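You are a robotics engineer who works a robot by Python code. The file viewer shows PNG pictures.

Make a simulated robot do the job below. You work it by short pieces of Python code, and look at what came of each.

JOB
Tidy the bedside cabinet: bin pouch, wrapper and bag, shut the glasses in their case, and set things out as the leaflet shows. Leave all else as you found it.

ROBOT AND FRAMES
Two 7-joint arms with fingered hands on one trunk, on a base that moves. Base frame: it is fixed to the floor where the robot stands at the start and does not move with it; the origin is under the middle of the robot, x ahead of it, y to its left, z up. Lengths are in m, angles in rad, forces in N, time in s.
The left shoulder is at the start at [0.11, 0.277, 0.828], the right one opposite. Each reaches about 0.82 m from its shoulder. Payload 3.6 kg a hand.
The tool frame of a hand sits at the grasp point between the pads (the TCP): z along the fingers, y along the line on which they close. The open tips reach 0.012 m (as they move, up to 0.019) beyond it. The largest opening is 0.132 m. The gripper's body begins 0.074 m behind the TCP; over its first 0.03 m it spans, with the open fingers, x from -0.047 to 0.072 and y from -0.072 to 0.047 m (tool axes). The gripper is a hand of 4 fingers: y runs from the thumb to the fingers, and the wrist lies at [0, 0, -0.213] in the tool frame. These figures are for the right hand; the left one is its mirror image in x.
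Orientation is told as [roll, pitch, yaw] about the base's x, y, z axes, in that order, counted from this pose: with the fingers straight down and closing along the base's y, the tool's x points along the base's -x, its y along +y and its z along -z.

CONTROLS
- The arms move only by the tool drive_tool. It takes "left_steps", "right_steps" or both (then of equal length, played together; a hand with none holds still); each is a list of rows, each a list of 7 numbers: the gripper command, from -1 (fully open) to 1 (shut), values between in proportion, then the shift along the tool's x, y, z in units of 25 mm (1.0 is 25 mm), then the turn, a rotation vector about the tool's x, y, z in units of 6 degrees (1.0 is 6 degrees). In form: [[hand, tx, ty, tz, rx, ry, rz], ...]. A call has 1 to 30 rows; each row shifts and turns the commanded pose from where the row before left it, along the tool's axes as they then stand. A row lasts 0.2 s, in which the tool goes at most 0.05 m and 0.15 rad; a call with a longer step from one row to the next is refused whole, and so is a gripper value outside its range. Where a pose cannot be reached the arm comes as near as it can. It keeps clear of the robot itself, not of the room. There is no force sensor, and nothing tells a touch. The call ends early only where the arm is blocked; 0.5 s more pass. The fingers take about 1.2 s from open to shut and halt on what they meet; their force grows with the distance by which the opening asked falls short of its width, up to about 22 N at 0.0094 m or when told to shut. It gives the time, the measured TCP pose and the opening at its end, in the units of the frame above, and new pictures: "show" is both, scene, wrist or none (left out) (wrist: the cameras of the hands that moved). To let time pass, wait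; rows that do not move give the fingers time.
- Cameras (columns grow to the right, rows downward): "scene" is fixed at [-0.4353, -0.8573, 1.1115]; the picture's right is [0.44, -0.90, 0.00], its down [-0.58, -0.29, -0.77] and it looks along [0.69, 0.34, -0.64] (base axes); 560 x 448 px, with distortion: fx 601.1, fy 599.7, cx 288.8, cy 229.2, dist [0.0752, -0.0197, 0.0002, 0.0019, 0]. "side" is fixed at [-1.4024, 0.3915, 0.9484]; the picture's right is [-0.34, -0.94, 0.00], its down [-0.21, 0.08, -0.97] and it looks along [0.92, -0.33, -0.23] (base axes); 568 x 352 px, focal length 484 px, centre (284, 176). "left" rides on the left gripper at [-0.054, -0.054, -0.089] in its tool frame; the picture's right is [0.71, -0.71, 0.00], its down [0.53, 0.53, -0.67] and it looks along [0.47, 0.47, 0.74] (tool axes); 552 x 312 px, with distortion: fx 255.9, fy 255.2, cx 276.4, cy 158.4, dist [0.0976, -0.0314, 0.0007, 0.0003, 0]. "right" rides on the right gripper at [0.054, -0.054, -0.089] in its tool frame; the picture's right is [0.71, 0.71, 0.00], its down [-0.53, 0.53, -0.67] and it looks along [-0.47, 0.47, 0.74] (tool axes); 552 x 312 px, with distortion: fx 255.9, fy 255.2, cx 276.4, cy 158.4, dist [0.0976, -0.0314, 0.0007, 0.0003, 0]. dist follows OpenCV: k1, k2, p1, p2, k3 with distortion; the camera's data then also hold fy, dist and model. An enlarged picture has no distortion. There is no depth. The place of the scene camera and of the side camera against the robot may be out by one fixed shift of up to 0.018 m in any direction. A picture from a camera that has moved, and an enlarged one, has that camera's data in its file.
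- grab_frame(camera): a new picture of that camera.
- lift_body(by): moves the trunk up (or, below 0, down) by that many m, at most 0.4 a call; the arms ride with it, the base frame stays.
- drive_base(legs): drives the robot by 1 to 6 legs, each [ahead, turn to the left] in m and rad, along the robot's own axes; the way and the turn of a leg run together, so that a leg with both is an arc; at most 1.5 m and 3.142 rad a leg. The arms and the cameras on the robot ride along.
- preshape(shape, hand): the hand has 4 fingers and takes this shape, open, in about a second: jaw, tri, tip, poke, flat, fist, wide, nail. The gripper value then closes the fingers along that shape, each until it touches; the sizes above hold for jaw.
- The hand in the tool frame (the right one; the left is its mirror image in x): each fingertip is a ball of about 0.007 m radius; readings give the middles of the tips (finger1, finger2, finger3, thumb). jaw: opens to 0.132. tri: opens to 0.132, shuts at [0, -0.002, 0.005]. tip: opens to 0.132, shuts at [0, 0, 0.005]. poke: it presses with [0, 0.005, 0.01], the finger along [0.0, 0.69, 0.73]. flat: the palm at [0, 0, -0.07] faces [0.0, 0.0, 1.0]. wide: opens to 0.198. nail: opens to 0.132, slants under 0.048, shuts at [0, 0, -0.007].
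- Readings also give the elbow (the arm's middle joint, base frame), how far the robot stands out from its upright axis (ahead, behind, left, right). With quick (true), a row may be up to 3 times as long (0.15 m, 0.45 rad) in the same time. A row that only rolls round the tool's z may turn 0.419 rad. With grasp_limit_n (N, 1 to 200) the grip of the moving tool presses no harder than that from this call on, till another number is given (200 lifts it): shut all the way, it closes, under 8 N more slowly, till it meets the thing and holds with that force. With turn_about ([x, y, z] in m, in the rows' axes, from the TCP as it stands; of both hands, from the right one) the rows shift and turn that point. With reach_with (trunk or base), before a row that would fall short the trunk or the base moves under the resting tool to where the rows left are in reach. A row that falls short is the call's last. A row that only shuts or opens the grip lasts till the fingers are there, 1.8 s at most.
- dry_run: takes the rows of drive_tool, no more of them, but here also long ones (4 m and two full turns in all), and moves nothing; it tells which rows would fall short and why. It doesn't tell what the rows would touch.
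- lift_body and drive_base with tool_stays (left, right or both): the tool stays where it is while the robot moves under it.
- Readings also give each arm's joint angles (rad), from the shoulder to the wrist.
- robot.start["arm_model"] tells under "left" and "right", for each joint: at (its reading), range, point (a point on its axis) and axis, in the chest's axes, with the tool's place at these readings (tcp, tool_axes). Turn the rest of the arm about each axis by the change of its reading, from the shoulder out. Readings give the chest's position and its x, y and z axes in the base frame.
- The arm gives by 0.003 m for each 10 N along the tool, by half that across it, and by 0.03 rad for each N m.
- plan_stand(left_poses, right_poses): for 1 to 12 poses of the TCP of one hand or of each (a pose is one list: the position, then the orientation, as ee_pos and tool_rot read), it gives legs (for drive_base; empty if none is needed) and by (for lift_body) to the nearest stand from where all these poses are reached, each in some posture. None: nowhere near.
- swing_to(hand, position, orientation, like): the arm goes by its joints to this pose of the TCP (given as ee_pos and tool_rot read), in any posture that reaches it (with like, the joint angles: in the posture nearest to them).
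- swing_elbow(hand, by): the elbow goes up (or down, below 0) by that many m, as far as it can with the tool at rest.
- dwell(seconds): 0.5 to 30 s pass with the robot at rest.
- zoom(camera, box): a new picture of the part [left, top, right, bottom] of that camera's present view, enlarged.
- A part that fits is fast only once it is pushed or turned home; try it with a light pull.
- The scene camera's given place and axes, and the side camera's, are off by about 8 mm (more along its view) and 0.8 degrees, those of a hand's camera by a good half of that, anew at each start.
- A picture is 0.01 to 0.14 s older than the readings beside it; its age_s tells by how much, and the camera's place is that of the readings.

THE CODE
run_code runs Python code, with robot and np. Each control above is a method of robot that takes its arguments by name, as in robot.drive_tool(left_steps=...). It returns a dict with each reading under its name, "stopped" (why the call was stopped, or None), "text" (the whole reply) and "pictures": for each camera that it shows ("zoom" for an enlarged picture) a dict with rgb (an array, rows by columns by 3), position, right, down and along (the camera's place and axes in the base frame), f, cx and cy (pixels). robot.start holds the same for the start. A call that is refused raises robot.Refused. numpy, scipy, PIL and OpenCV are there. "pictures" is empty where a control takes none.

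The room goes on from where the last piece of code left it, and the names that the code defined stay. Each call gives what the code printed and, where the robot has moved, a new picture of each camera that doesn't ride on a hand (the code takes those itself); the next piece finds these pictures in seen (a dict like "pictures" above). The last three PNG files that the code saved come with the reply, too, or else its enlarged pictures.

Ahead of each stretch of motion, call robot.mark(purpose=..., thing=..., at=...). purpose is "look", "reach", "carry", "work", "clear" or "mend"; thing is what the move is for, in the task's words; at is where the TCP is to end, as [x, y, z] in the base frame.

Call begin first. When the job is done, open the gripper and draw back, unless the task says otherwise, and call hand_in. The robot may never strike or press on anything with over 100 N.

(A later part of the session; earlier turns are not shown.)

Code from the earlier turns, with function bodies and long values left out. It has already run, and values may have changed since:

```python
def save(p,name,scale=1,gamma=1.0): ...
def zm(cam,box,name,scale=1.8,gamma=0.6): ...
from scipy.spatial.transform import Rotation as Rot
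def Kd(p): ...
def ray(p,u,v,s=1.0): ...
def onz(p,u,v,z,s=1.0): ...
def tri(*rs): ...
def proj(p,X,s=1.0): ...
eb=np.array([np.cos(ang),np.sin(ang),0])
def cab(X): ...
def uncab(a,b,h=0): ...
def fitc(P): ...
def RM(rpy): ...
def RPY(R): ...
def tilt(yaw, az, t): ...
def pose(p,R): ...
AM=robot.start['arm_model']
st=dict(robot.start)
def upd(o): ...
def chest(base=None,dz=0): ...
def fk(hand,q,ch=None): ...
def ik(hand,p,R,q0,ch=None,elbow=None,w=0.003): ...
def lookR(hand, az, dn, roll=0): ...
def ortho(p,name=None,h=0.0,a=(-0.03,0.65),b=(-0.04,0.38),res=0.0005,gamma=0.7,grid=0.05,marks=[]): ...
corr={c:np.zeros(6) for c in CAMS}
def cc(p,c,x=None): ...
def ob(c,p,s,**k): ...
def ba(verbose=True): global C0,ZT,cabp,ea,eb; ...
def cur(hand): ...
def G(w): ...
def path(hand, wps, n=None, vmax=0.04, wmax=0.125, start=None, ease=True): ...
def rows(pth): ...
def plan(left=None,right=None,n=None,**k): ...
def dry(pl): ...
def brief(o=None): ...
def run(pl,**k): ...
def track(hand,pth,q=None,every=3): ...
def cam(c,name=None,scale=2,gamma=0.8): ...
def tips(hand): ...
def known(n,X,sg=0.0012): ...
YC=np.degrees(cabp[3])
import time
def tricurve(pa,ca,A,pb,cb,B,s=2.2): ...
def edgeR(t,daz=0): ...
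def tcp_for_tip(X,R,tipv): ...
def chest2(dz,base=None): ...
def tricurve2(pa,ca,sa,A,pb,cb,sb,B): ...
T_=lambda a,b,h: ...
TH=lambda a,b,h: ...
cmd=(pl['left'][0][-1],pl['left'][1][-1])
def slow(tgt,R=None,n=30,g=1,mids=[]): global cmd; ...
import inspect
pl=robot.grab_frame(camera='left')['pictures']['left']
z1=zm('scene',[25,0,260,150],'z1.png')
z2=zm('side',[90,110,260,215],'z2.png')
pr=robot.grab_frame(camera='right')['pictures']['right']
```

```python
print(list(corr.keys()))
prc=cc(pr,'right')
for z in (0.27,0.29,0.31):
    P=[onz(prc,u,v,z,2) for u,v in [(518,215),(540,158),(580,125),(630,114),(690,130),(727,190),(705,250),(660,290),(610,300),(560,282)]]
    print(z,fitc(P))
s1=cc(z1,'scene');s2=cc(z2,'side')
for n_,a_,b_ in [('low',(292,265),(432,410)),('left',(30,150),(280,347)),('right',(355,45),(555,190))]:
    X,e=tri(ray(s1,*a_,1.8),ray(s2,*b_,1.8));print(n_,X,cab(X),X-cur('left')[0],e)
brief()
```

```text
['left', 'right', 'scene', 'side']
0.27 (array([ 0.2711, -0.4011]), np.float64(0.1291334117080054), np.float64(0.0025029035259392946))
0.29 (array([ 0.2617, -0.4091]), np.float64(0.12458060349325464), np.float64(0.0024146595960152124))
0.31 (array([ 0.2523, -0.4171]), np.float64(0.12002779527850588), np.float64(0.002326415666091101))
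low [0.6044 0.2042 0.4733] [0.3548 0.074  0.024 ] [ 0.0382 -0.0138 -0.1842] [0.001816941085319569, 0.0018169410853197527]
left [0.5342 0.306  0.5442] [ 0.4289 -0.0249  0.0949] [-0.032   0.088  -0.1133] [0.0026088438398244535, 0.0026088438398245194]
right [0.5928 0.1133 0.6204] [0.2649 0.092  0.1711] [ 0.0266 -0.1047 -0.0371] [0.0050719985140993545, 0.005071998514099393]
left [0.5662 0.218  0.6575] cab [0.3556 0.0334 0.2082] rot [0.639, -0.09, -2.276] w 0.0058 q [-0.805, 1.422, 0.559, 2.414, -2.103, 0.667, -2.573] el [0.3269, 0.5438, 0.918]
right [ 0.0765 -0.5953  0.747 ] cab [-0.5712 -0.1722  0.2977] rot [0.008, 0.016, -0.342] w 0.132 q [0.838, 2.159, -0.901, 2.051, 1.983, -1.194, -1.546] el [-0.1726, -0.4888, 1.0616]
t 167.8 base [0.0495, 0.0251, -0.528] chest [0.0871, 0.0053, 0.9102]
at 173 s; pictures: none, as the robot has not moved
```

```python
BIN=np.array([0.263,-0.411,0.29])
print(np.array(AM['left']['range']).T)
print(fk('left',np.array(st['left_joint angles']),chest())[2])
wps=[(uncab(0.27,0.02,0.255),tilt(YC-125,-50,25),1),(uncab(0.05,0.0,0.25),tilt(-155,-70,15),1),(uncab(-0.17,-0.035,0.18),tilt(-165,-85,22),1),([BIN[0],BIN[1],0.52],tilt(-170,-90,33),1)]
p=path('left',wps,vmax=0.03,wmax=0.1,start=cmd)
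print(len(p[0]));q=track('left',p)
print(robot.dry_run(left_steps=rows(p))['text'])
print(ik('left',np.array([BIN[0],BIN[1],0.39]),tilt(-170,-90,33),q,chest2(-0.13)))
```

```text
[[-1.1519 -0.4014 -2.5656  0.0349 -2.8623 -2.0071 -3.002 ]
 [ 2.9671  2.5656  2.5656  2.5133  2.8623  2.0071  3.002 ]]
[[0.2118 0.1809 0.9076]
 [0.2342 0.2445 0.9164]
 [0.2541 0.3359 0.9203]
 [0.3271 0.5438 0.9184]
 [0.3919 0.4805 0.8844]
 [0.4785 0.3141 0.8284]
 [0.5011 0.2897 0.7845]]
28
0 [0.5637 0.2243 0.6542] [-0.81  1.4   0.55  2.41 -2.09  0.66 -2.6 ] 0.000 0.000 [0.3219 0.5454 0.9153]
3 [0.539  0.1697 0.6964] [-1.12  1.75  1.    2.48 -1.97  0.75 -2.44] 0.004 0.009 [0.3942 0.502  0.9948]
6 [0.5043 0.0907 0.704 ] [-1.12  2.12  1.16  2.48 -1.89  0.89 -2.23] 0.005 0.011 [0.4734 0.4175 1.0199]
9 [0.4695 0.0097 0.7021] [-1.11  2.47  1.26  2.4  -1.82  0.93 -2.05] 0.000 0.000 [0.516  0.3166 1.0311]
12 [ 0.4329 -0.0703  0.6987] [-1.12  2.54  1.35  2.34 -1.67  0.88 -2.17] 0.050 0.091 [0.5204 0.2971 1.0304]
15 [ 0.3933 -0.1467  0.6804] [-1.12  2.54  1.35  2.37 -1.73  0.74 -2.18] 0.113 0.179 [0.5205 0.2972 1.0302]
18 [ 0.3543 -0.2191  0.6488] [-1.12  2.54  1.31  2.39 -1.82  0.6  -2.18] 0.185 0.242 [0.5208 0.2976 1.0292]
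21 [ 0.3185 -0.2907  0.612 ] [-1.12  2.54  1.27  2.4  -1.93  0.48 -2.15] 0.263 0.275 [0.5211 0.298  1.0282]
24 [ 0.2867 -0.3582  0.5651] [-1.12  2.54  1.22  2.41 -2.09  0.38 -2.07] 0.344 0.276 [0.5214 0.2985 1.027 ]
27 [ 0.263 -0.411  0.52 ] [-1.12  2.54  1.18  2.41 -2.23  0.32 -1.99] 0.413 0.261 [0.5217 0.299  1.026 ]
left hand would fall short: row 10, 11, 12, 13, 14, 15, 16, 17, 18, 19, 20, 21, 22, 23, 24, 25, 26, 27 (row 10: joint 1, 2 at its end (1 is at the shoulder); short by 0.007 m and 0.0 rad; no clear posture reaches the last pose from here; it does with the tool turned by [-0.419, 0.262, -0.157] rad about the base axes; with reach_with the robot looks for a place from which the rows are in reach)
left fingertips at the last pose, as now bent (base frame): [[0.19, -0.427, 0.521], [0.264, -0.415, 0.518], [0.338, -0.406, 0.508], [0.263, -0.411, 0.509]]
(array([-1.1219,  2.5356,  1.2509,  2.3996, -2.3153,  0.366 , -1.9684]), np.float64(0.3909129229205449), np.float64(0.2791426327028367), array([0.5595, 0.2759, 0.8641]))
at 176 s; pictures: scene, side
```

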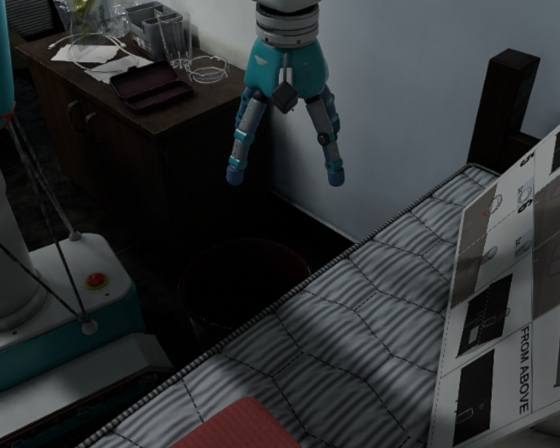

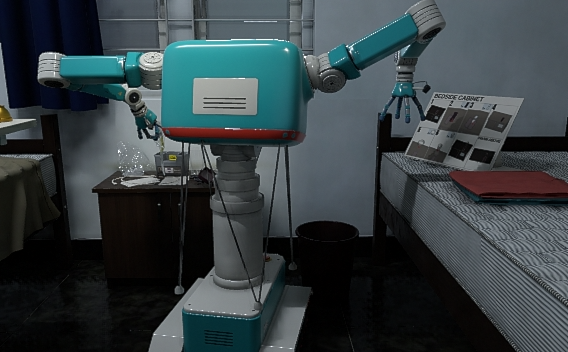

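```python
rng=np.random.default_rng(0)
lo,hi=np.array(AM['left']['range']).T
def sols(hand,p,R,ch=None,n=40):
    lo,hi=np.array(AM[hand]['range']).T;out=[]
    for i in range(n):
        q,e1,e2,el=ik(hand,np.array(p,float),R,rng.uniform(lo,hi),ch,w=1e-4)
        if e1<0.003 and e2<0.02: out.append((q,el))
    out.sort(key=lambda x:x[0][0]);return out
for nm,(P_,R_) in dict(now=cmd,mid=(uncab(0.05,0.0,0.25),tilt(-155,-70,15)),bin=([BIN[0],BIN[1],0.52],tilt(-170,-90,33))).items():
    print(nm)
    for q,el in sols('left',P_,R_): print(np.round(q,2),np.round(el,2))
print(AM['left']['axis'],AM['left']['at'])
```

```text
now
[-1.12  1.58  0.72  2.39  0.9  -0.46  0.79] [0.35 0.53 0.97]
[-0.97  1.51  0.63  2.4  -2.16  0.54 -2.47] [0.34 0.54 0.95]
[-0.44  0.96  0.52  2.43 -2.03  1.15 -2.92] [0.28 0.52 0.77]
[-0.43  0.94  0.52  2.43  1.11 -1.17  0.21] [0.28 0.52 0.77]
[-0.38  0.87  0.53  2.43  1.1  -1.24  0.17] [0.27 0.51 0.75]
[-0.38  0.87  0.53  2.43 -2.04  1.25 -2.97] [0.27 0.51 0.75]
[-0.35  0.83  0.54  2.43  1.1  -1.29  0.15] [0.27 0.5  0.73]
[-0.22  0.63  0.6   2.44  1.05 -1.51  0.03] [0.27 0.46 0.68]
[-0.02  0.36  0.73  2.45 -2.19  1.82  2.97] [0.27 0.37 0.62]
[-0.02  0.36  0.73  2.45 -2.2   1.82  2.97] [0.27 0.37 0.62]
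[-0.01  0.35  0.73  2.45 -2.2   1.82  2.97] [0.27 0.37 0.62]
[ 0.01  0.33  0.75  2.45 -2.21  1.85  2.95] [0.28 0.36 0.62]
[ 0.11  0.22  0.82  2.46 -2.28  1.98  2.84] [0.29 0.32 0.61]
[ 0.17  2.23 -0.87  2.46 -0.49 -0.29  2.4 ] [0.41 0.44 1.08]
[ 0.23  2.22 -0.93  2.46  2.72  0.27 -0.83] [0.41 0.45 1.08]
[ 0.63  2.16 -1.27  2.48 -0.03 -0.25  1.85] [0.4  0.47 1.06]
[ 0.91  2.15 -1.53  2.48  0.21 -0.26  1.56] [0.39 0.48 1.04]
[ 0.93  2.15 -1.54  2.48  0.22 -0.26  1.55] [0.39 0.48 1.04]
[ 1.05  2.15 -1.66  2.48 -2.83  0.26 -1.71] [0.38 0.49 1.04]
[ 1.1   2.16 -1.71  2.48 -2.8   0.27 -1.76] [0.38 0.49 1.04]
[ 1.48  2.18 -2.05  2.47  0.6  -0.31  1.06] [0.37 0.5  1.02]
[ 1.5   2.19 -2.07  2.47  0.61 -0.32  1.05] [0.36 0.5  1.02]
[ 1.63  2.21 -2.17  2.47  0.69 -0.34  0.95] [0.36 0.51 1.01]
[ 1.67  2.22 -2.21  2.46 -2.42  0.35 -2.23] [0.36 0.51 1.  ]
[1.81 0.23 2.32 2.46 2.22 1.87 0.64] [0.52 0.05 0.91]
[ 1.85  0.27  2.35  2.46 -0.95 -1.81 -2.55] [0.53 0.05 0.93]
[ 1.87  0.3   2.37  2.46 -0.96 -1.78 -2.57] [0.53 0.06 0.94]
[ 2.11  0.59  2.53  2.44 -1.07 -1.43 -2.79] [0.54 0.13 1.03]
[ 2.84  1.49  2.54  2.4  -0.88 -0.46  2.76] [0.46 0.4  1.1 ]
[ 2.84  1.49  2.54  2.4   2.26  0.46 -0.38] [0.46 0.4  1.1 ]
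[ 2.84  1.49  2.53  2.4   2.26  0.46 -0.39] [0.46 0.4  1.1 ]
[ 2.93  1.54  2.48  2.4   2.34  0.41 -0.49] [0.45 0.41 1.1 ]
[ 2.93  1.54  2.48  2.4  -0.8  -0.41  2.65] [0.45 0.42 1.1 ]
mid
[ 1.02  0.64 -0.67  2.36  1.1  -1.97  0.92] [0.53 0.21 0.76]
[ 1.03  0.65 -0.68  2.36  1.1  -1.96  0.92] [0.53 0.21 0.76]
[ 1.19  0.81 -0.87  2.36  1.2  -1.75  1.02] [0.56 0.23 0.82]
[ 1.27  0.86 -0.95  2.37  1.23 -1.66  1.06] [0.57 0.23 0.84]
[ 1.35  0.91 -1.05  2.37  1.26 -1.57  1.09] [0.57 0.23 0.87]
[ 1.51  0.98 -1.23  2.37 -1.85  1.41 -2.  ] [0.58 0.23 0.91]
[ 1.68  1.01 -1.41  2.38 -1.83  1.27 -1.96] [0.58 0.23 0.96]
[ 2.17  0.96 -1.96  2.37  1.36 -0.85  1.29] [0.54 0.2  1.07]
[ 2.32  0.89 -2.14  2.37 -1.77  0.69 -1.8 ] [0.52 0.18 1.1 ]
[ 2.54  0.73 -2.38  2.36 -1.79  0.42 -1.7 ] [0.47 0.14 1.15]
[ 2.57  0.69 -2.42  2.36  1.34 -0.37  1.48] [0.46 0.13 1.16]
[ 2.61  0.64 -2.47  2.36 -1.83  0.31 -1.62] [0.45 0.12 1.16]
[ 2.67  0.56 -2.53  2.35  1.23 -0.21  1.64] [0.43 0.1  1.17]
[ 2.67  0.56 -2.54  2.35 -1.92  0.2  -1.49] [0.43 0.1  1.17]
[ 2.67  0.56 -2.54  2.35  1.23 -0.2   1.65] [0.43 0.1  1.17]
[ 2.67  0.56 -2.54  2.35  1.22 -0.2   1.65] [0.43 0.1  1.17]
[ 2.67  0.56 -2.54  2.35  1.22 -0.2   1.65] [0.43 0.1  1.17]
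[ 2.67  0.56 -2.54  2.35  1.22 -0.2   1.65] [0.43 0.1  1.17]
bin
[ 1.09 -0.36 -1.02  0.91  0.41 -1.02  0.5 ] [ 0.33 -0.01  0.72]
[ 1.11 -0.35 -1.06  0.91  0.44 -1.01  0.52] [ 0.33 -0.01  0.73]
[ 1.19 -0.32 -1.16  0.91  0.54 -0.97  0.6 ] [ 0.34 -0.02  0.74]
[ 1.24 -0.3  -1.23  0.91 -2.53  0.94 -2.48] [ 0.35 -0.02  0.75]
[ 1.25 -0.3  -1.26  0.92  0.63 -0.93  0.67] [ 0.35 -0.02  0.75]
[ 1.26 -0.3  -1.26  0.92  0.64 -0.93  0.68] [ 0.35 -0.02  0.75]
[ 1.28 -0.29 -1.28  0.92  0.66 -0.92  0.7 ] [ 0.35 -0.03  0.75]
[ 1.31 -0.28 -1.33  0.92  0.7  -0.9   0.73] [ 0.36 -0.03  0.76]
[ 1.35 -0.27 -1.39  0.92  0.76 -0.87  0.77] [ 0.36 -0.03  0.77]
[ 1.37 -0.27 -1.42  0.92  0.78 -0.86  0.79] [ 0.36 -0.03  0.77]
[ 1.4  -0.27 -1.45  0.92  0.81 -0.84  0.82] [ 0.37 -0.04  0.78]
[ 1.46 -0.26 -1.54  0.92 -2.26  0.79 -2.27] [ 0.37 -0.04  0.79]
[ 1.48 -0.26 -1.56  0.92  0.91 -0.78  0.89] [ 0.37 -0.04  0.8 ]
[ 1.51 -0.26 -1.6   0.92 -2.2   0.75 -2.23] [ 0.37 -0.05  0.8 ]
[ 1.52 -0.26 -1.61  0.92  0.95 -0.75  0.92] [ 0.37 -0.05  0.8 ]
[ 1.74 -0.3  -1.91  0.92 -1.91  0.56 -2.06] [ 0.36 -0.07  0.85]
[ 1.79 -0.32 -1.99  0.91 -1.84  0.5  -2.03] [ 0.35 -0.07  0.86]
[ 1.88 -0.36 -2.11  0.91 -1.71  0.42 -1.99] [ 0.34 -0.08  0.87]
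[ 1.89 -0.37 -2.12  0.91  1.45 -0.41  1.16] [ 0.34 -0.08  0.88]
[ 1.89 -0.37 -2.13  0.91  1.46 -0.4   1.16] [ 0.34 -0.08  0.88]
[ 1.9  -0.37 -2.14  0.91 -1.67  0.39 -1.98] [ 0.34 -0.08  0.88]
[ 1.9  -0.37 -2.14  0.91  1.47 -0.4   1.16] [ 0.34 -0.08  0.88]
[[0.0004, -0.9553, -0.2955], [0.1033, -0.2939, 0.9502], [-0.789, -0.6059, -0.1017], [0.3951, -0.3737, -0.8392], [0.1886, 0.9271, -0.324], [0.9452, -0.0818, 0.3161], [-0.3171, -0.0001, 0.9484]] [1.46625, 0.95435, -0.70337, 2.31535, -1.43152, 1.94674, 0.08203]
at 176 s; pictures: none, as the robot has not moved
```

```python
cands={
'A':[(uncab(0.33,0.05,0.25),tilt(-135,-45,10),1),(uncab(0.2,0.05,0.25),tilt(-145,-70,0),1),(uncab(0.03,0.03,0.24),tilt(-155,-70,5),1),(uncab(-0.17,-0.02,0.18),tilt(-165,-85,20),1),([BIN[0],BIN[1],0.52],tilt(-170,-90,33),1)],
'B':[(uncab(0.34,0.07,0.25),tilt(-135,-45,0),1),(uncab(0.2,0.08,0.25),tilt(-145,-70,0),1),(uncab(0.03,0.06,0.24),tilt(-155,-70,5),1),(uncab(-0.17,0.0,0.18),tilt(-165,-85,20),1),([BIN[0],BIN[1],0.52],tilt(-170,-90,33),1)],
'C':[(uncab(0.34,0.05,0.25),tilt(-135,160,8),1),(uncab(0.2,0.05,0.25),tilt(-145,160,10),1),(uncab(0.03,0.03,0.24),tilt(-155,-90,5),1),(uncab(-0.17,-0.02,0.18),tilt(-165,-85,20),1),([BIN[0],BIN[1],0.52],tilt(-170,-90,33),1)]}
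for k,wps in cands.items():
    p=path('left',wps,n=30,vmax=0.03,wmax=0.1,start=cmd)
    print(k,robot.dry_run(left_steps=rows(p))['text'][:400]);q=track('left',p,every=4)
```

```text
A left hand would fall short: row 28, 29, 30 (row 28: the arm would meet the robot's body; short by 0.01 m and 0.017 rad; no clear posture reaches the last pose from here; it does with the tool turned by [-0.419, 0.262, -0.157] rad about the base axes; with reach_with the robot looks for a place from which the rows are in reach)
left fingertips at the last pose, as now bent (base frame): [[0.19, -0.
0 [0.5637 0.2243 0.6542] [-0.81  1.4   0.55  2.41 -2.09  0.66 -2.6 ] 0.000 0.000 [0.3219 0.5454 0.9153]
4 [0.5735 0.2036 0.6946] [-0.75  1.76  0.74  2.31 -1.66  0.99 -2.63] 0.000 0.000 [0.4058 0.4988 0.9806]
8 [0.5511 0.1139 0.6993] [-0.81  2.31  0.83  2.18 -1.36  0.97 -2.56] 0.000 0.000 [0.486  0.3685 1.0557]
12 [0.506  0.0032 0.6974] [-1.12  2.54  1.29  2.11 -1.4   1.09 -2.42] 0.016 0.034 [0.5209 0.2977 1.0288]
16 [ 0.452  -0.1029  0.6876] [-1.12  2.54  1.35  2.23 -1.48  0.93 -2.38] 0.087 0.167 [0.5204 0.2971 1.0304]
20 [ 0.3894 -0.2003  0.6582] [-1.12  2.54  1.33  2.32 -1.66  0.69 -2.3 ] 0.166 0.248 [0.5207 0.2974 1.0297]
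24 [ 0.3302 -0.2937  0.613 ] [-1.12  2.54  1.27  2.38 -1.87  0.5  -2.2 ] 0.262 0.284 [0.5211 0.2979 1.0283]
28 [ 0.2798 -0.3805  0.5482] [-1.12  2.54  1.21  2.41 -2.13  0.36 -2.05] 0.371 0.274 [0.5215 0.2987 1.0266]
30 [ 0.263 -0.411  0.52 ] [-1.12  2.54  1.18  2.41 -2.23  0.32 -1.99] 0.413 0.261 [0.5217 0.299  1.026 ]
B left hand would fall short: row 28, 29, 30 (row 28: the arm would meet the robot's body; short by 0.008 m and 0.017 rad; no clear posture reaches the last pose from here; it does with the tool turned by [-0.419, 0.262, -0.157] rad about the base axes; with reach_with the robot looks for a place from which the rows are in reach)
left fingertips at the last pose, as now bent (base frame): [[0.19, -0
0 [0.5637 0.2243 0.6542] [-0.81  1.4   0.55  2.41 -2.09  0.66 -2.6 ] 0.000 0.000 [0.3219 0.5454 0.9153]
4 [0.5916 0.2125 0.6892] [-0.74  1.8   0.7   2.22 -1.59  0.98 -2.7 ] 0.000 0.000 [0.4135 0.4921 0.986 ]
8 [0.587  0.1472 0.6993] [-0.8   2.28  0.77  2.03 -1.26  1.03 -2.74] 0.000 0.000 [0.483  0.3785 1.0518]
12 [0.5492 0.0241 0.6988] [-1.12  2.54  1.25  1.97 -1.34  1.11 -2.55] 0.004 0.010 [0.5213 0.2983 1.0276]
16 [ 0.4924 -0.0912  0.6902] [-1.12  2.54  1.33  2.13 -1.43  0.96 -2.47] 0.077 0.151 [0.5206 0.2973 1.0298]
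20 [ 0.4227 -0.1958  0.6634] [-1.12  2.54  1.32  2.26 -1.6   0.71 -2.37] 0.156 0.241 [0.5207 0.2974 1.0296]
24 [ 0.351  -0.2923  0.6171] [-1.12  2.54  1.27  2.35 -1.83  0.5  -2.25] 0.255 0.281 [0.5211 0.2979 1.0283]
28 [ 0.2859 -0.3806  0.5498] [-1.12  2.54  1.21  2.4  -2.11  0.36 -2.06] 0.369 0.274 [0.5215 0.2987 1.0266]
30 [ 0.263 -0.411  0.52 ] [-1.12  2.54  1.18  2.41 -2.23  0.32 -1.99] 0.413 0.261 [0.5217 0.299  1.026 ]
C left hand would fall short: row 28, 29, 30 (row 28: the arm would meet the robot's body; short by 0.006 m and 0.0 rad; no clear posture reaches the last pose from here; it does with the tool turned by [-0.419, 0.262, -0.157] rad about the base axes; with reach_with the robot looks for a place from which the rows are in reach)
left fingertips at the last pose, as now bent (base frame): [[0.19, -0.4
0 [0.5637 0.2243 0.6542] [-0.81  1.4   0.55  2.41 -2.09  0.66 -2.6 ] 0.000 0.000 [0.3219 0.5454 0.9153]
4 [0.5753 0.2174 0.6859] [-0.76  1.75  0.72  2.25 -1.58  1.   -2.72] 0.000 0.000 [0.4031 0.5013 0.9778]
8 [0.5733 0.1822 0.6993] [-0.82  2.21  0.76  1.99 -1.15  1.16 -2.85] 0.000 0.000 [0.4773 0.3957 1.0436]
12 [0.5291 0.0569 0.6993] [-1.01  2.54  1.08  1.95 -1.1   1.13 -2.69] 0.000 0.000 [0.5152 0.2982 1.0431]
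16 [ 0.4733 -0.0635  0.6921] [-1.12  2.54  1.33  2.16 -1.37  0.99 -2.45] 0.060 0.121 [0.5206 0.2973 1.0298]
20 [ 0.4063 -0.1753  0.6681] [-1.12  2.54  1.34  2.3  -1.58  0.74 -2.33] 0.143 0.229 [0.5206 0.2973 1.03  ]
24 [ 0.3386 -0.2795  0.621 ] [-1.12  2.54  1.28  2.37 -1.84  0.52 -2.22] 0.247 0.281 [0.521  0.2978 1.0285]
28 [ 0.2818 -0.377   0.5513] [-1.12  2.54  1.21  2.41 -2.11  0.36 -2.06] 0.366 0.275 [0.5215 0.2987 1.0267]
30 [ 0.263 -0.411  0.52 ] [-1.12  2.54  1.18  2.41 -2.23  0.32 -1.99] 0.413 0.261 [0.5217 0.299  1.026 ]
at 178 s; pictures: scene, side
```

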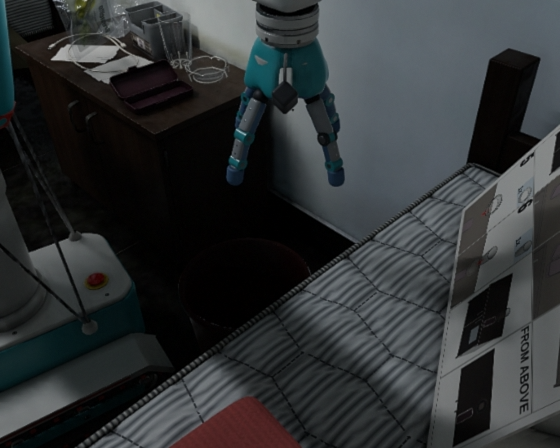

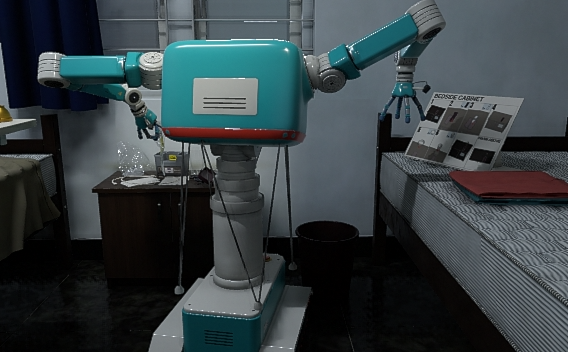

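```python
def pose(p,R): return [float(x) for x in p]+[float(x) for x in RPY(R)]
for z in (0.40,):
  for az,t,yaw in [(-90,33,-170),(-100,45,-185),(-110,45,-195),(-120,45,-200),(-110,55,-195),(-130,55,-210),(-130,40,-210)]:
    o=robot.plan_stand(left_poses=[pose([0.27,-0.39,z],tilt(yaw,az,t))])
    print(z,az,t,o.get('legs'),o.get('by'),o['text'][:200].replace('\n',' | '))
```

```text
0.4 -90 33 [[0.0, -1.571], [0.15, 0.0], [0.0, 1.571]] -0.1 legs: [[0.0, -1.571], [0.15, 0.0], [0.0, 1.571]] | by: -0.1
0.4 -100 45 [[0.0, -1.571], [0.075, 0.0], [0.0, 1.571]] -0.1 legs: [[0.0, -1.571], [0.075, 0.0], [0.0, 1.571]] | by: -0.1
0.4 -110 45 [[0.0, -1.571], [0.15, 0.0], [0.0, 1.571]] -0.1 legs: [[0.0, -1.571], [0.15, 0.0], [0.0, 1.571]] | by: -0.1
0.4 -120 45 [[0.0, -1.571], [0.15, 0.0], [0.0, 1.571]] -0.1 legs: [[0.0, -1.571], [0.15, 0.0], [0.0, 1.571]] | by: -0.1
0.4 -110 55 [[0.0, -1.571], [0.15, 0.0], [0.0, 1.571]] -0.1 legs: [[0.0, -1.571], [0.15, 0.0], [0.0, 1.571]] | by: -0.1
0.4 -130 55 [[0.0, -1.571], [0.075, 0.0], [0.0, 1.309]] -0.1 legs: [[0.0, -1.571], [0.075, 0.0], [0.0, 1.309]] | by: -0.1
0.4 -130 40 [[0.0, -1.571], [0.075, 0.0], [0.0, 1.309]] -0.1 legs: [[0.0, -1.571], [0.075, 0.0], [0.0, 1.309]] | by: -0.1
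at 178 s; pictures: scene, side
```

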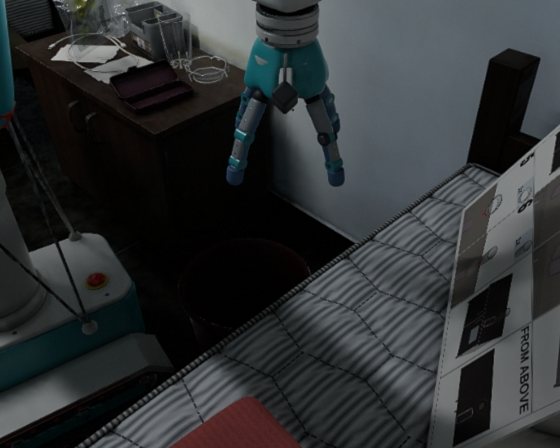

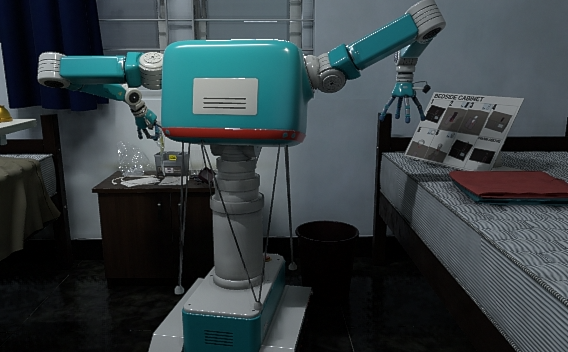

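```python
def virt(p,R,base):
    # pose relative to a planned base, re-expressed at the present base
    x,y,h=st['robot x, y, heading'];Rz=Rot.from_euler('z',h-base[2]).as_matrix()
    return Rz@(np.array(p,float)-[base[0],base[1],0])+[x,y,0],Rz@R
x,y,h=st['robot x, y, heading']
T={'bin33':([0.265,-0.405,0.40],tilt(-170,-90,33)),'bin20':([0.265,-0.405,0.40],tilt(-170,-90,20)),'bin45':([0.265,-0.40,0.38],tilt(-170,-100,45)),'wr':(uncab(0.52,0.235,0.02),tilt(-90,10,8)),'bag':(uncab(0.52,0.32,0.09),tilt(-90,0,45))}
for d in (0.25,0.35,0.45,0.55):
    for k,(P_,R_) in T.items():
        o=robot.plan_stand(left_poses=[pose(*virt(P_,R_,(x,y,h-d)))]);print(d,k,o['text'].replace('\n',' | '))
```

```text
0.25 bin33 legs: [[0.0, -1.571], [0.075, 0.0], [0.0, 1.571]] | by: -0.1
0.25 bin20 legs: [[0.0, -1.571], [0.15, 0.0], [0.0, 1.571]] | by: -0.1
0.25 bin45 legs: [[0.0, -1.571], [0.075, 0.0], [0.0, 1.571]] | by: -0.1
0.25 wr legs: [[0.0, 0.785], [0.1061, 0.0], [0.0, -0.785]] | by: 0.0
0.25 bag legs: [] | by: -0.1
0.35 bin33 legs: [[0.0, -1.571], [0.075, 0.0], [0.0, 1.571]] | by: -0.1
0.35 bin20 legs: [[0.0, -1.571], [0.075, 0.0], [0.0, 1.571]] | by: -0.1
0.35 bin45 legs: [] | by: -0.1
0.35 wr legs: [[0.0, 0.785], [0.1061, 0.0], [0.0, -0.785]] | by: 0.0
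0.35 bag legs: [] | by: -0.1
0.45 bin33 legs: [] | by: -0.1
0.45 bin20 legs: [[0.0, -1.571], [0.075, 0.0], [0.0, 1.571]] | by: -0.1
0.45 bin45 legs: [] | by: -0.1
0.45 wr legs: [[0.0, -1.571], [-0.075, 0.0], [0.0, 1.571]] | by: 0.0
0.45 bag legs: [] | by: -0.1
0.55 bin33 legs: [] | by: -0.1
0.55 bin20 legs: [] | by: -0.1
0.55 bin45 legs: [] | by: -0.1
0.55 wr legs: [[0.0, -1.571], [-0.075, 0.0], [0.0, 1.571]] | by: 0.0
0.55 bag legs: [] | by: -0.1
at 178 s; pictures: scene, side
```

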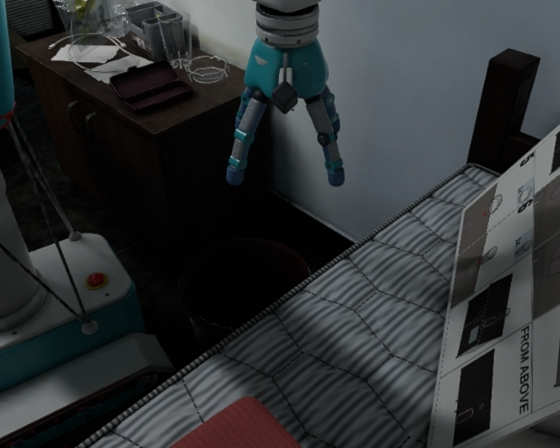

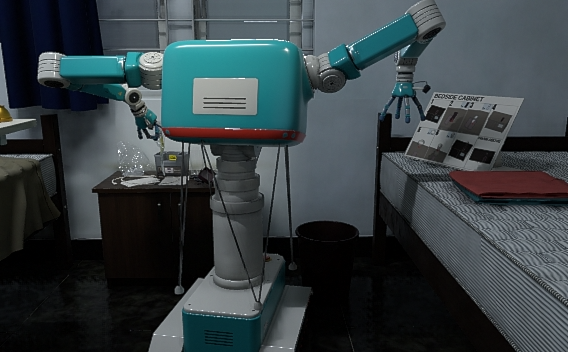

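```python
for d in (0.45,0.52):
  ch=chest2(-0.1,(x,y,h-d))
  print('shoulder',fk('left',np.zeros(7),ch)[2][1])
  for t in (10,15,20,25,30):
    P_,R_=uncab(0.52,0.235,0.02),tilt(-90,18,t)
    S=sols('left',P_,R_,ch,n=8)
    o=robot.plan_stand(left_poses=[pose(*virt(P_,R_,(x,y,h-d)))]);print(d,t,o['text'].replace('\n',' | '),[np.round(s[0],2) for s in S[::4]])
```

```text
shoulder [0.3326 0.1139 0.8056]
0.45 10 legs: [[0.0, -1.571], [-0.075, 0.0], [0.0, 1.571]] | by: 0.0 [array([ 0.18,  0.69,  1.31,  1.41, -2.83,  1.84,  2.96]), array([1.54, 1.16, 2.48, 1.38, 1.64, 1.01, 1.86])]
0.45 15 legs: [] | by: -0.1 [array([-1.11,  1.56,  0.48,  1.44, -1.38,  0.58, -2.6 ]), array([ 0.78,  0.63,  1.85,  1.51, -0.49, -1.72, -0.85])]
0.45 20 legs: [] | by: -0.1 [array([-0.87,  1.29,  0.57,  1.54, -1.85,  0.82, -2.45]), array([ 0.3 ,  2.04, -1.44,  1.59,  2.71, -0.1 , -0.04])]
0.45 25 legs: [] | by: -0.1 [array([-0.81,  2.19, -0.6 ,  1.62, -1.23, -0.22, -2.11]), array([ 1.04,  0.64,  2.08,  1.65, -0.62, -1.46, -1.15])]
0.45 30 legs: [] | by: -0.1 [array([-0.9 ,  1.25,  0.54,  1.67, -2.21,  0.74, -2.13]), array([ 0.88,  2.06, -1.97,  1.72,  0.26, -0.21,  2.31])]
shoulder [0.3381 0.0939 0.8056]
0.52 10 legs: [[0.0, -1.571], [-0.075, 0.0], [0.0, 1.571]] | by: 0.0 [array([-1.11,  1.49,  0.46,  1.34,  1.99, -0.67,  0.3 ]), array([-0.1 ,  2.  , -1.23,  1.39,  0.28,  0.42,  2.5 ])]
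0.52 15 legs: [[0.0, -1.571], [-0.075, 0.0], [0.0, 1.571]] | by: 0.0 [array([-0.59,  2.06, -0.84,  1.47,  0.76,  0.33,  2.11])]
0.52 20 legs: [] | by: -0.1 [array([-0.9 ,  1.15,  0.64,  1.53,  1.27, -0.85,  0.62]), array([ 0.84,  2.06, -2.07,  1.56,  0.13,  0.11,  2.51])]
0.52 25 legs: [] | by: -0.1 [array([-1.11,  1.32,  0.54,  1.59,  1.21, -0.57,  0.91]), array([ 0.06,  0.5 ,  1.4 ,  1.64, -2.83,  1.62,  2.97])]
0.52 30 legs: [] | by: -0.1 [array([-1.08,  1.26,  0.54,  1.66,  0.95, -0.6 ,  1.09]), array([ 0.85,  2.06, -2.09,  1.69, -0.34, -0.2 ,  2.97])]
at 178 s; pictures: scene, side
```

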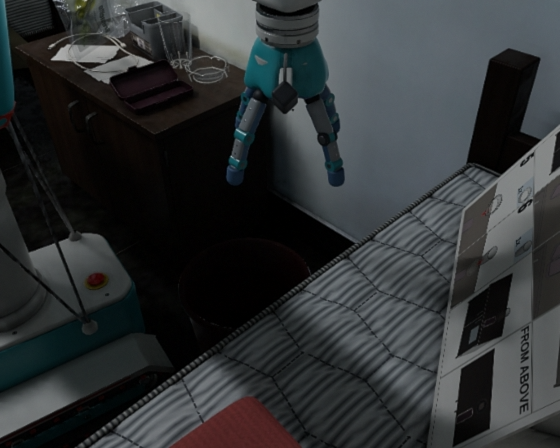

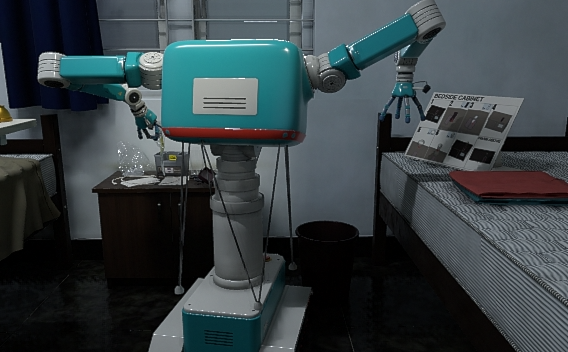

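```python
x,y,h=st['robot x, y, heading'];DH=0.48
Pv,Rv=virt([BIN[0],BIN[1],0.66],tilt(-170,-92,25),(x,y,h-DH));print(Pv,cab(Pv),RPY(Rv))
wps=[(uncab(0.33,0.045,0.25),tilt(-135,-45,12),1),(uncab(0.2,0.05,0.255),tilt(-138,-60,3),1),(uncab(0.03,0.055,0.245),tilt(-140,-65,10),1),(Pv,Rv,1)]
p=path('left',wps,n=30,vmax=0.03,wmax=0.1,start=cmd)
d=robot.dry_run(left_steps=rows(p))['text'];print(d[:300])
if 'fall short' not in d:
    robot.mark(purpose='carry',thing='pouch',at=[0.263,-0.411,0.38])
    t0=time.time();o=upd(robot.drive_tool(left_steps=rows(p)));cmd=cur('left') if o['stopped'] else (p[0][-1],p[1][-1])
    brief(o);print(time.time()-t0,cmd[0]-cur('left')[0])
    pl=robot.grab_frame(camera='left')['pictures']['left'];save(pl,'l.png',2,0.7)
```

```text
[ 0.4403 -0.2631  0.66  ] [-0.1406  0.067   0.2107] [ 0.4279 -0.088  -2.5062]
every row is in reach
left fingertips at the last pose, as now bent (base frame): [[0.381, -0.314, 0.662], [0.441, -0.269, 0.66], [0.502, -0.225, 0.65], [0.437, -0.264, 0.652]]
STOPPED stopped in row 14 (left hand): the arm was blocked; the commanded pose is now the measured one
left [0.5358 0.0845 0.7107] cab [0.2194 0.0471 0.2614] rot [0.06, 0.002, -2.417] w 0.0044 q [0.899, 1.253, -0.503, 2.306, -1.656, 1.782, -2.307] el [0.5297, 0.3773, 0.8557]
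right [ 0.0763 -0.5961  0.7466] cab [-0.572  -0.1721  0.2973] rot [0.01, 0.016, -0.342] w 0.132 q [0.838, 2.159, -0.901, 2.051, 1.983, -1.192, -1.548] el [-0.1679, -0.4896, 1.0593]
t 181.8 base [0.0494, 0.0251, -0.528] chest [0.088, 0.0038, 0.9099]
29.484258890151978 [0. 0. 0.]
at 182 s; pictures: scene, side, l.png
```

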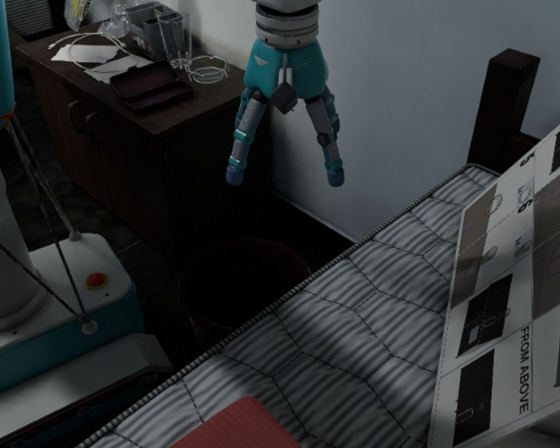

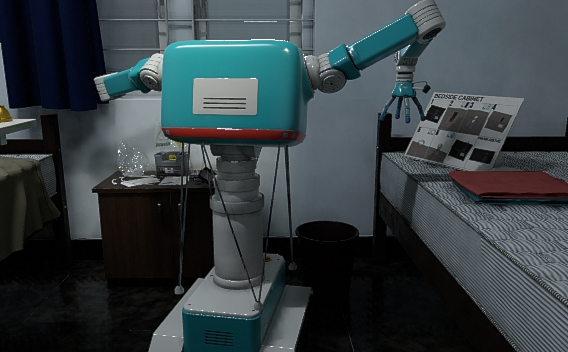

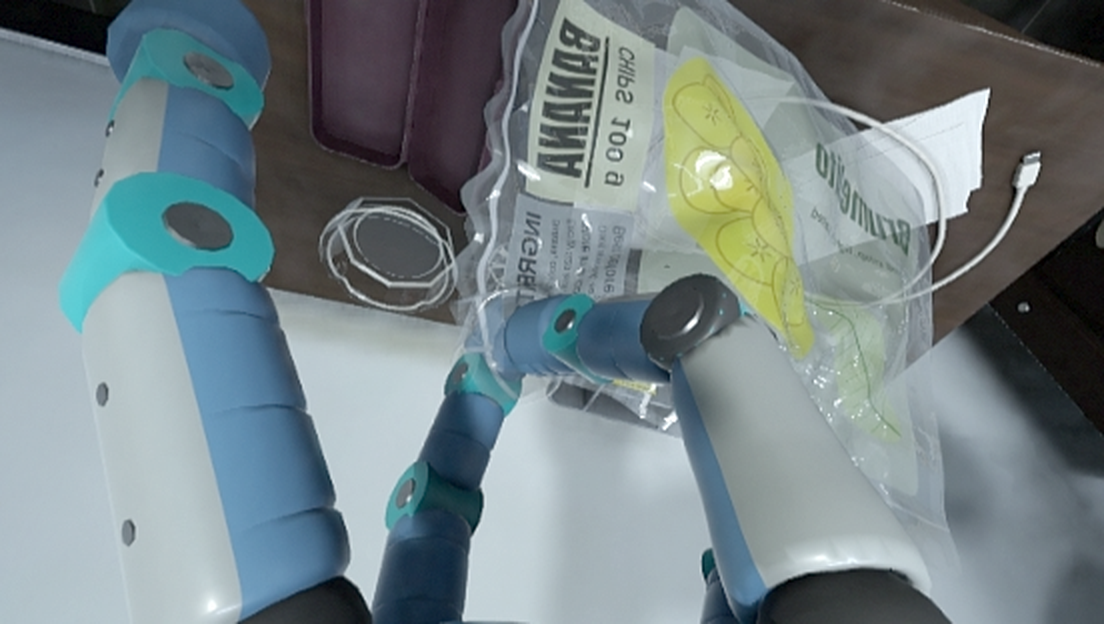

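```python
print(st['left_fingertips'])
o=slow(uncab(0.03,0.055,0.25),tilt(-140,-65,14),n=20)
pl=robot.grab_frame(camera='left')['pictures']['left'];save(pl,'l.png',2,0.7)
z1=zm('scene',[25,0,330,200],'z1.png')
```

```text
[[-0.0749, 0.0, 0.0042], [-0.0005, 0.0117, 0.0069], [0.0755, -0.0001, 0.0045], [0.0002, 0.0066, -0.0062]]
None cab [0.0314 0.0581 0.2503] lag mm [-3.4 -0.3 -0.3] deg 0.3 v mm/s 37.0 w 0.0017 [-0.0002, 0.0129, 0.0073] [-0.0006, 0.0082, -0.0048] wall 27 t 186.9
at 187 s; pictures: scene, side, l.png, z1.png
```

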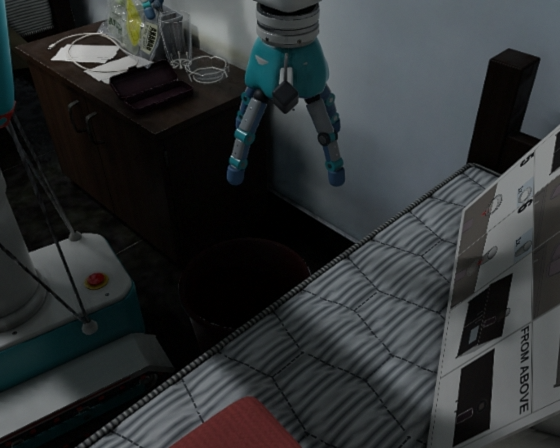

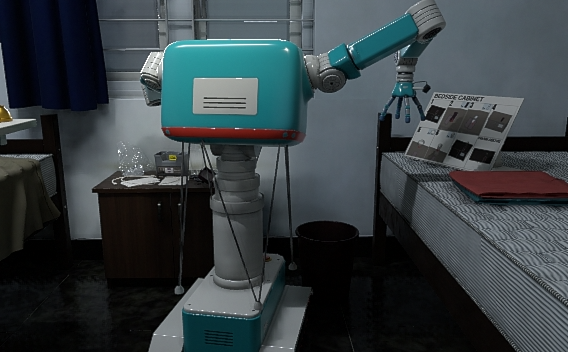

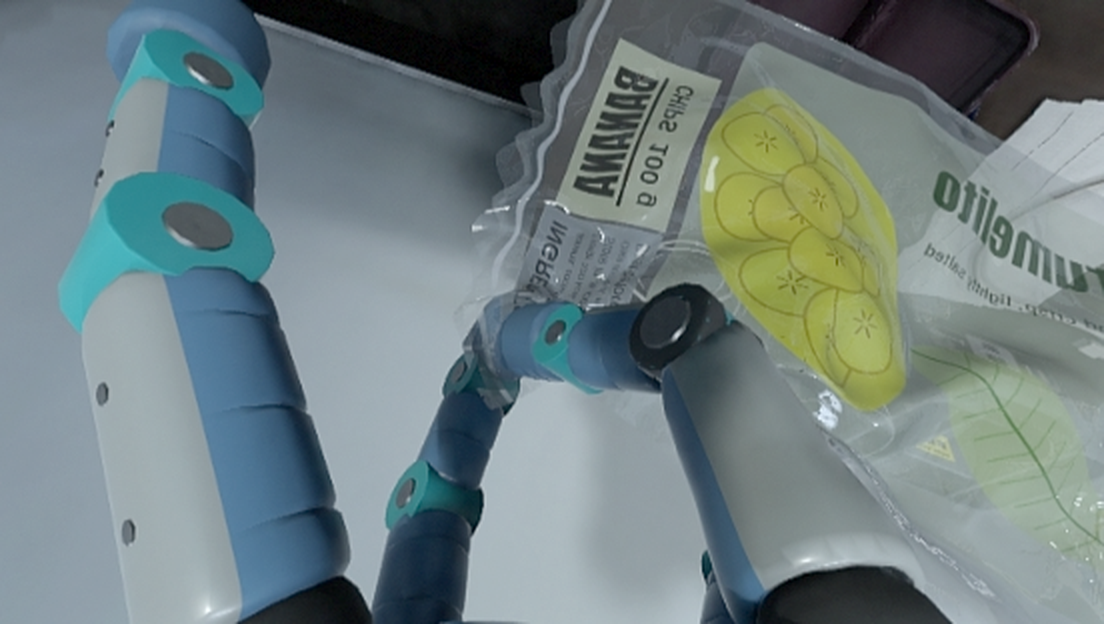

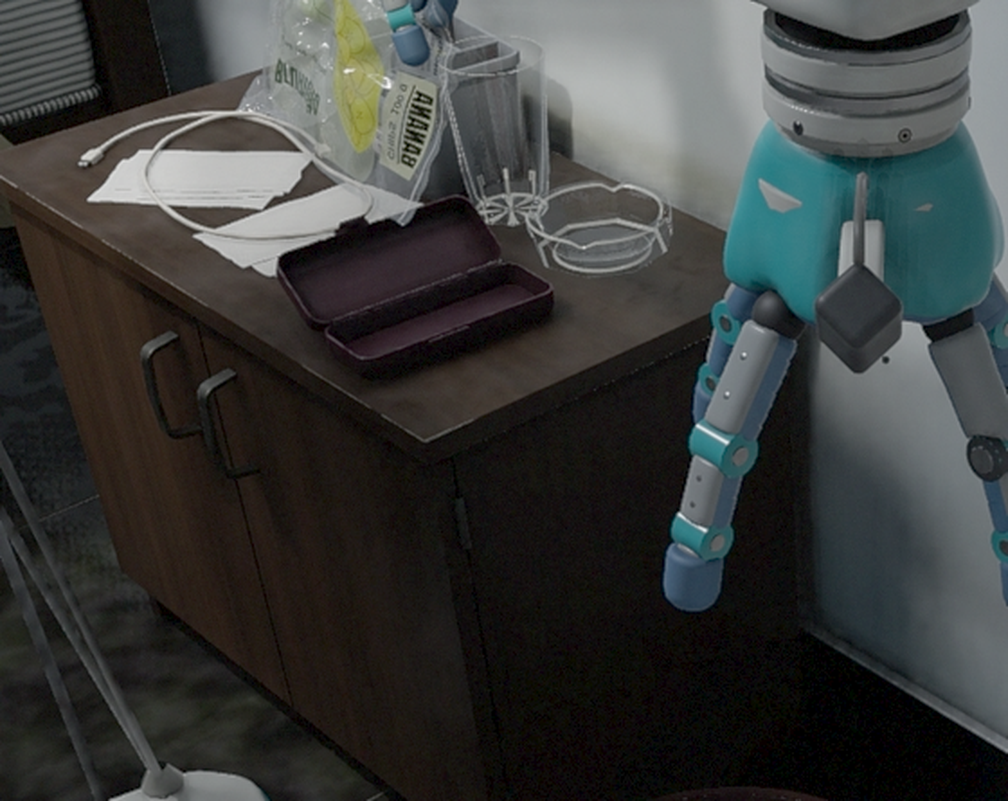

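```python
o=slow(Pv+[0,0,0.02],Rv,n=19)
pl=robot.grab_frame(camera='left')['pictures']['left'];save(pl,'l.png',2,0.7)
z1=zm('scene',[25,0,330,200],'z1.png')
brief()
```

```text
None cab [-0.1396  0.071   0.2308] lag mm [-4.   0.4 -0.1] deg 0.4 v mm/s 35.2 w 0.0017 [-0.0002, 0.0129, 0.0073] [-0.0002, 0.0086, -0.0049] wall 29 t 191.8
left [ 0.4443 -0.2635  0.6801] cab [-0.1396  0.071   0.2308] rot [0.428, -0.094, -2.508] w 0.0017 q [1.407, 0.37, -1.059, 1.751, -2.236, 1.532, -1.993] el [0.5235, 0.0762, 0.819]
right [ 0.0768 -0.595   0.7479] cab [-0.5708 -0.172   0.2986] rot [0.008, 0.016, -0.342] w 0.132 q [0.838, 2.161, -0.899, 2.051, 1.984, -1.196, -1.548] el [-0.1695, -0.4875, 1.0633]
t 191.8 base [0.0495, 0.0251, -0.528] chest [0.088, 0.0046, 0.9094]
at 192 s; pictures: scene, side, l.png, z1.png
```

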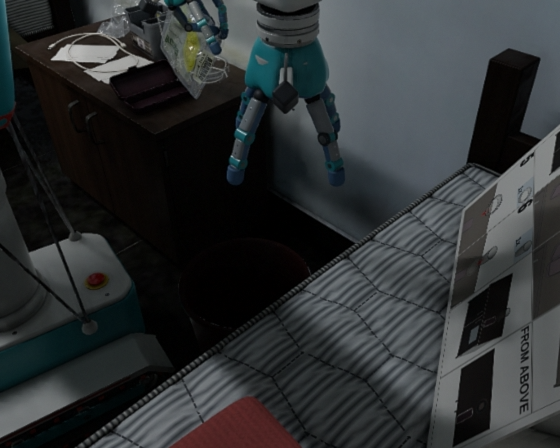

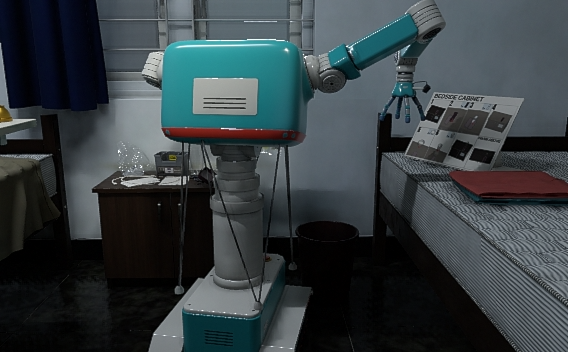

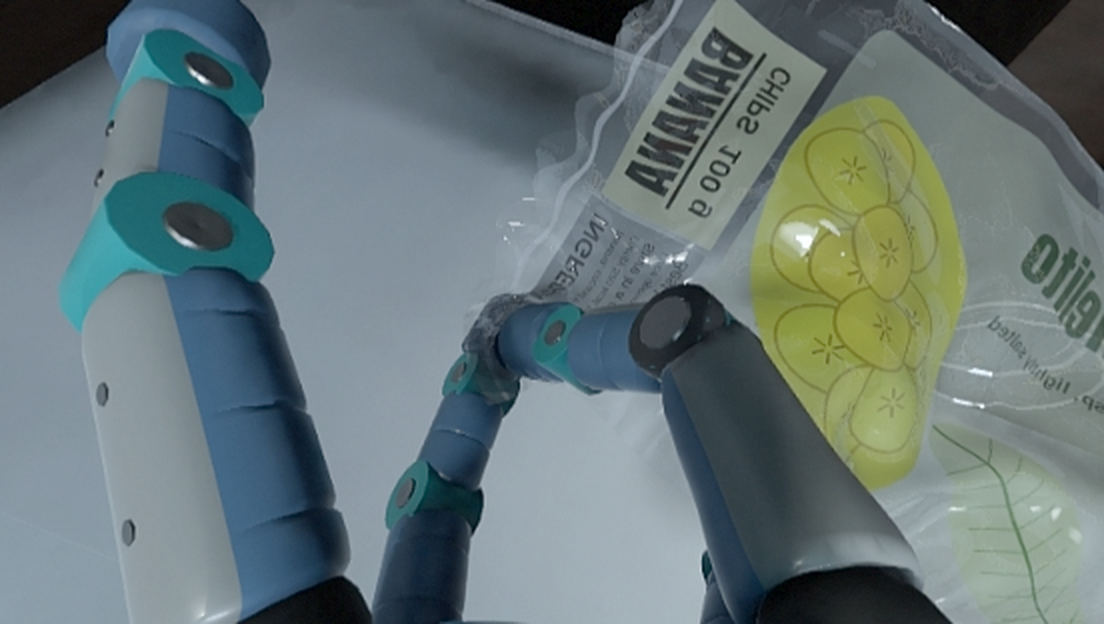

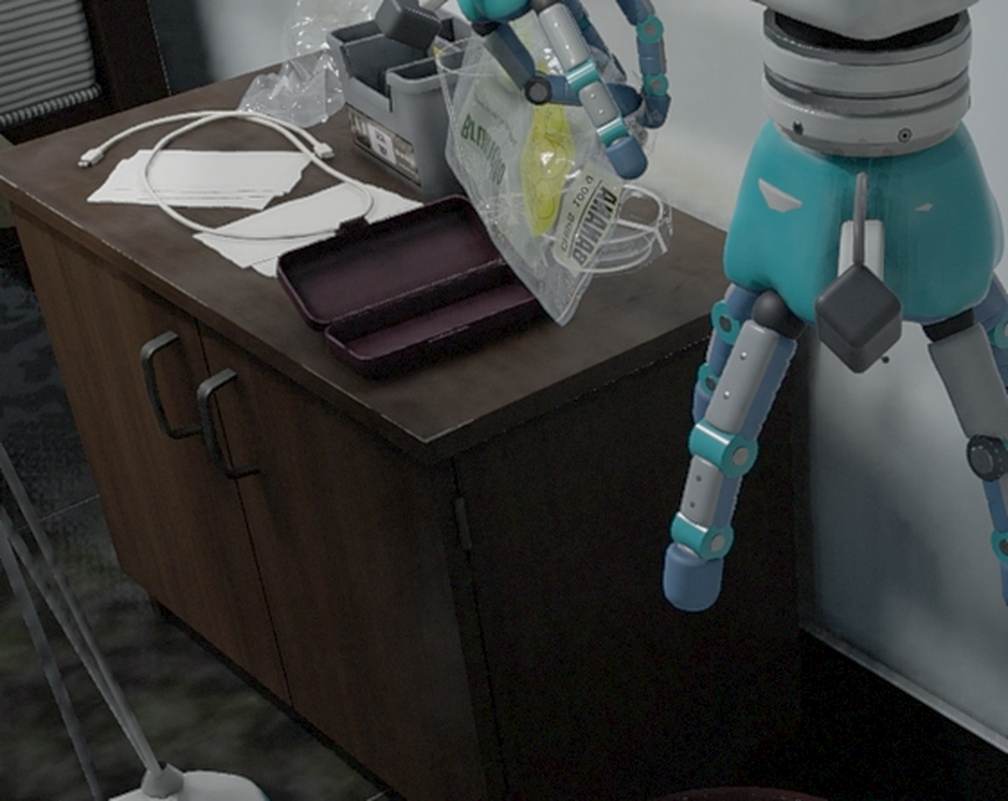

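```python
robot.mark(purpose='carry',thing='pouch',at=[0.263,-0.411,0.68])
t0=time.time();o=upd(robot.drive_base(legs=[[0,-0.5]]));brief(o);print(o['text'][-300:],time.time()-t0)
cmd=cur('left')
pl=robot.grab_frame(camera='left')['pictures']['left'];save(pl,'l.png',2,0.6)
pr=robot.grab_frame(camera='right')['pictures']['right'];save(pr,'r.png',2,0.5)
z2=zm('side',[230,110,400,300],'z2.png')
```

```text
left [ 0.272  -0.4058  0.6802] cab [-0.3293 -0.0471  0.2309] rot [0.43, -0.094, -3.015] w 0.0017 q [1.408, 0.367, -1.059, 1.749, -2.236, 1.532, -1.991] el [0.5076, -0.1482, 0.8213]
right [-0.211  -0.5165  0.7473] cab [-0.5879 -0.4698  0.298 ] rot [0.007, 0.015, -0.852] w 0.132 q [0.838, 2.162, -0.901, 2.049, 1.984, -1.194, -1.552] el [-0.375, -0.2997, 1.059]
t 193.8 base [0.0725, 0.038, -1.04] chest [0.0912, 0.0018, 0.9114]
ight_elbow: [-0.375, -0.2997, 1.059]
trunk travel left (down, up): [-0.187, 0.489]
robot x, y, heading: [0.0725, 0.038, -1.04]
stands out: [0.528, 0.258, 0.358, 0.625]
chest position: [0.0912, 0.0018, 0.9114]
chest axes: [[0.4944, -0.845, -0.2036], [0.8631, 0.505, 0.0001], [0.1027, -0.1758, 0.9791]] 10.595812797546387
at 194 s; pictures: scene, side, l.png, r.png, z2.png
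```

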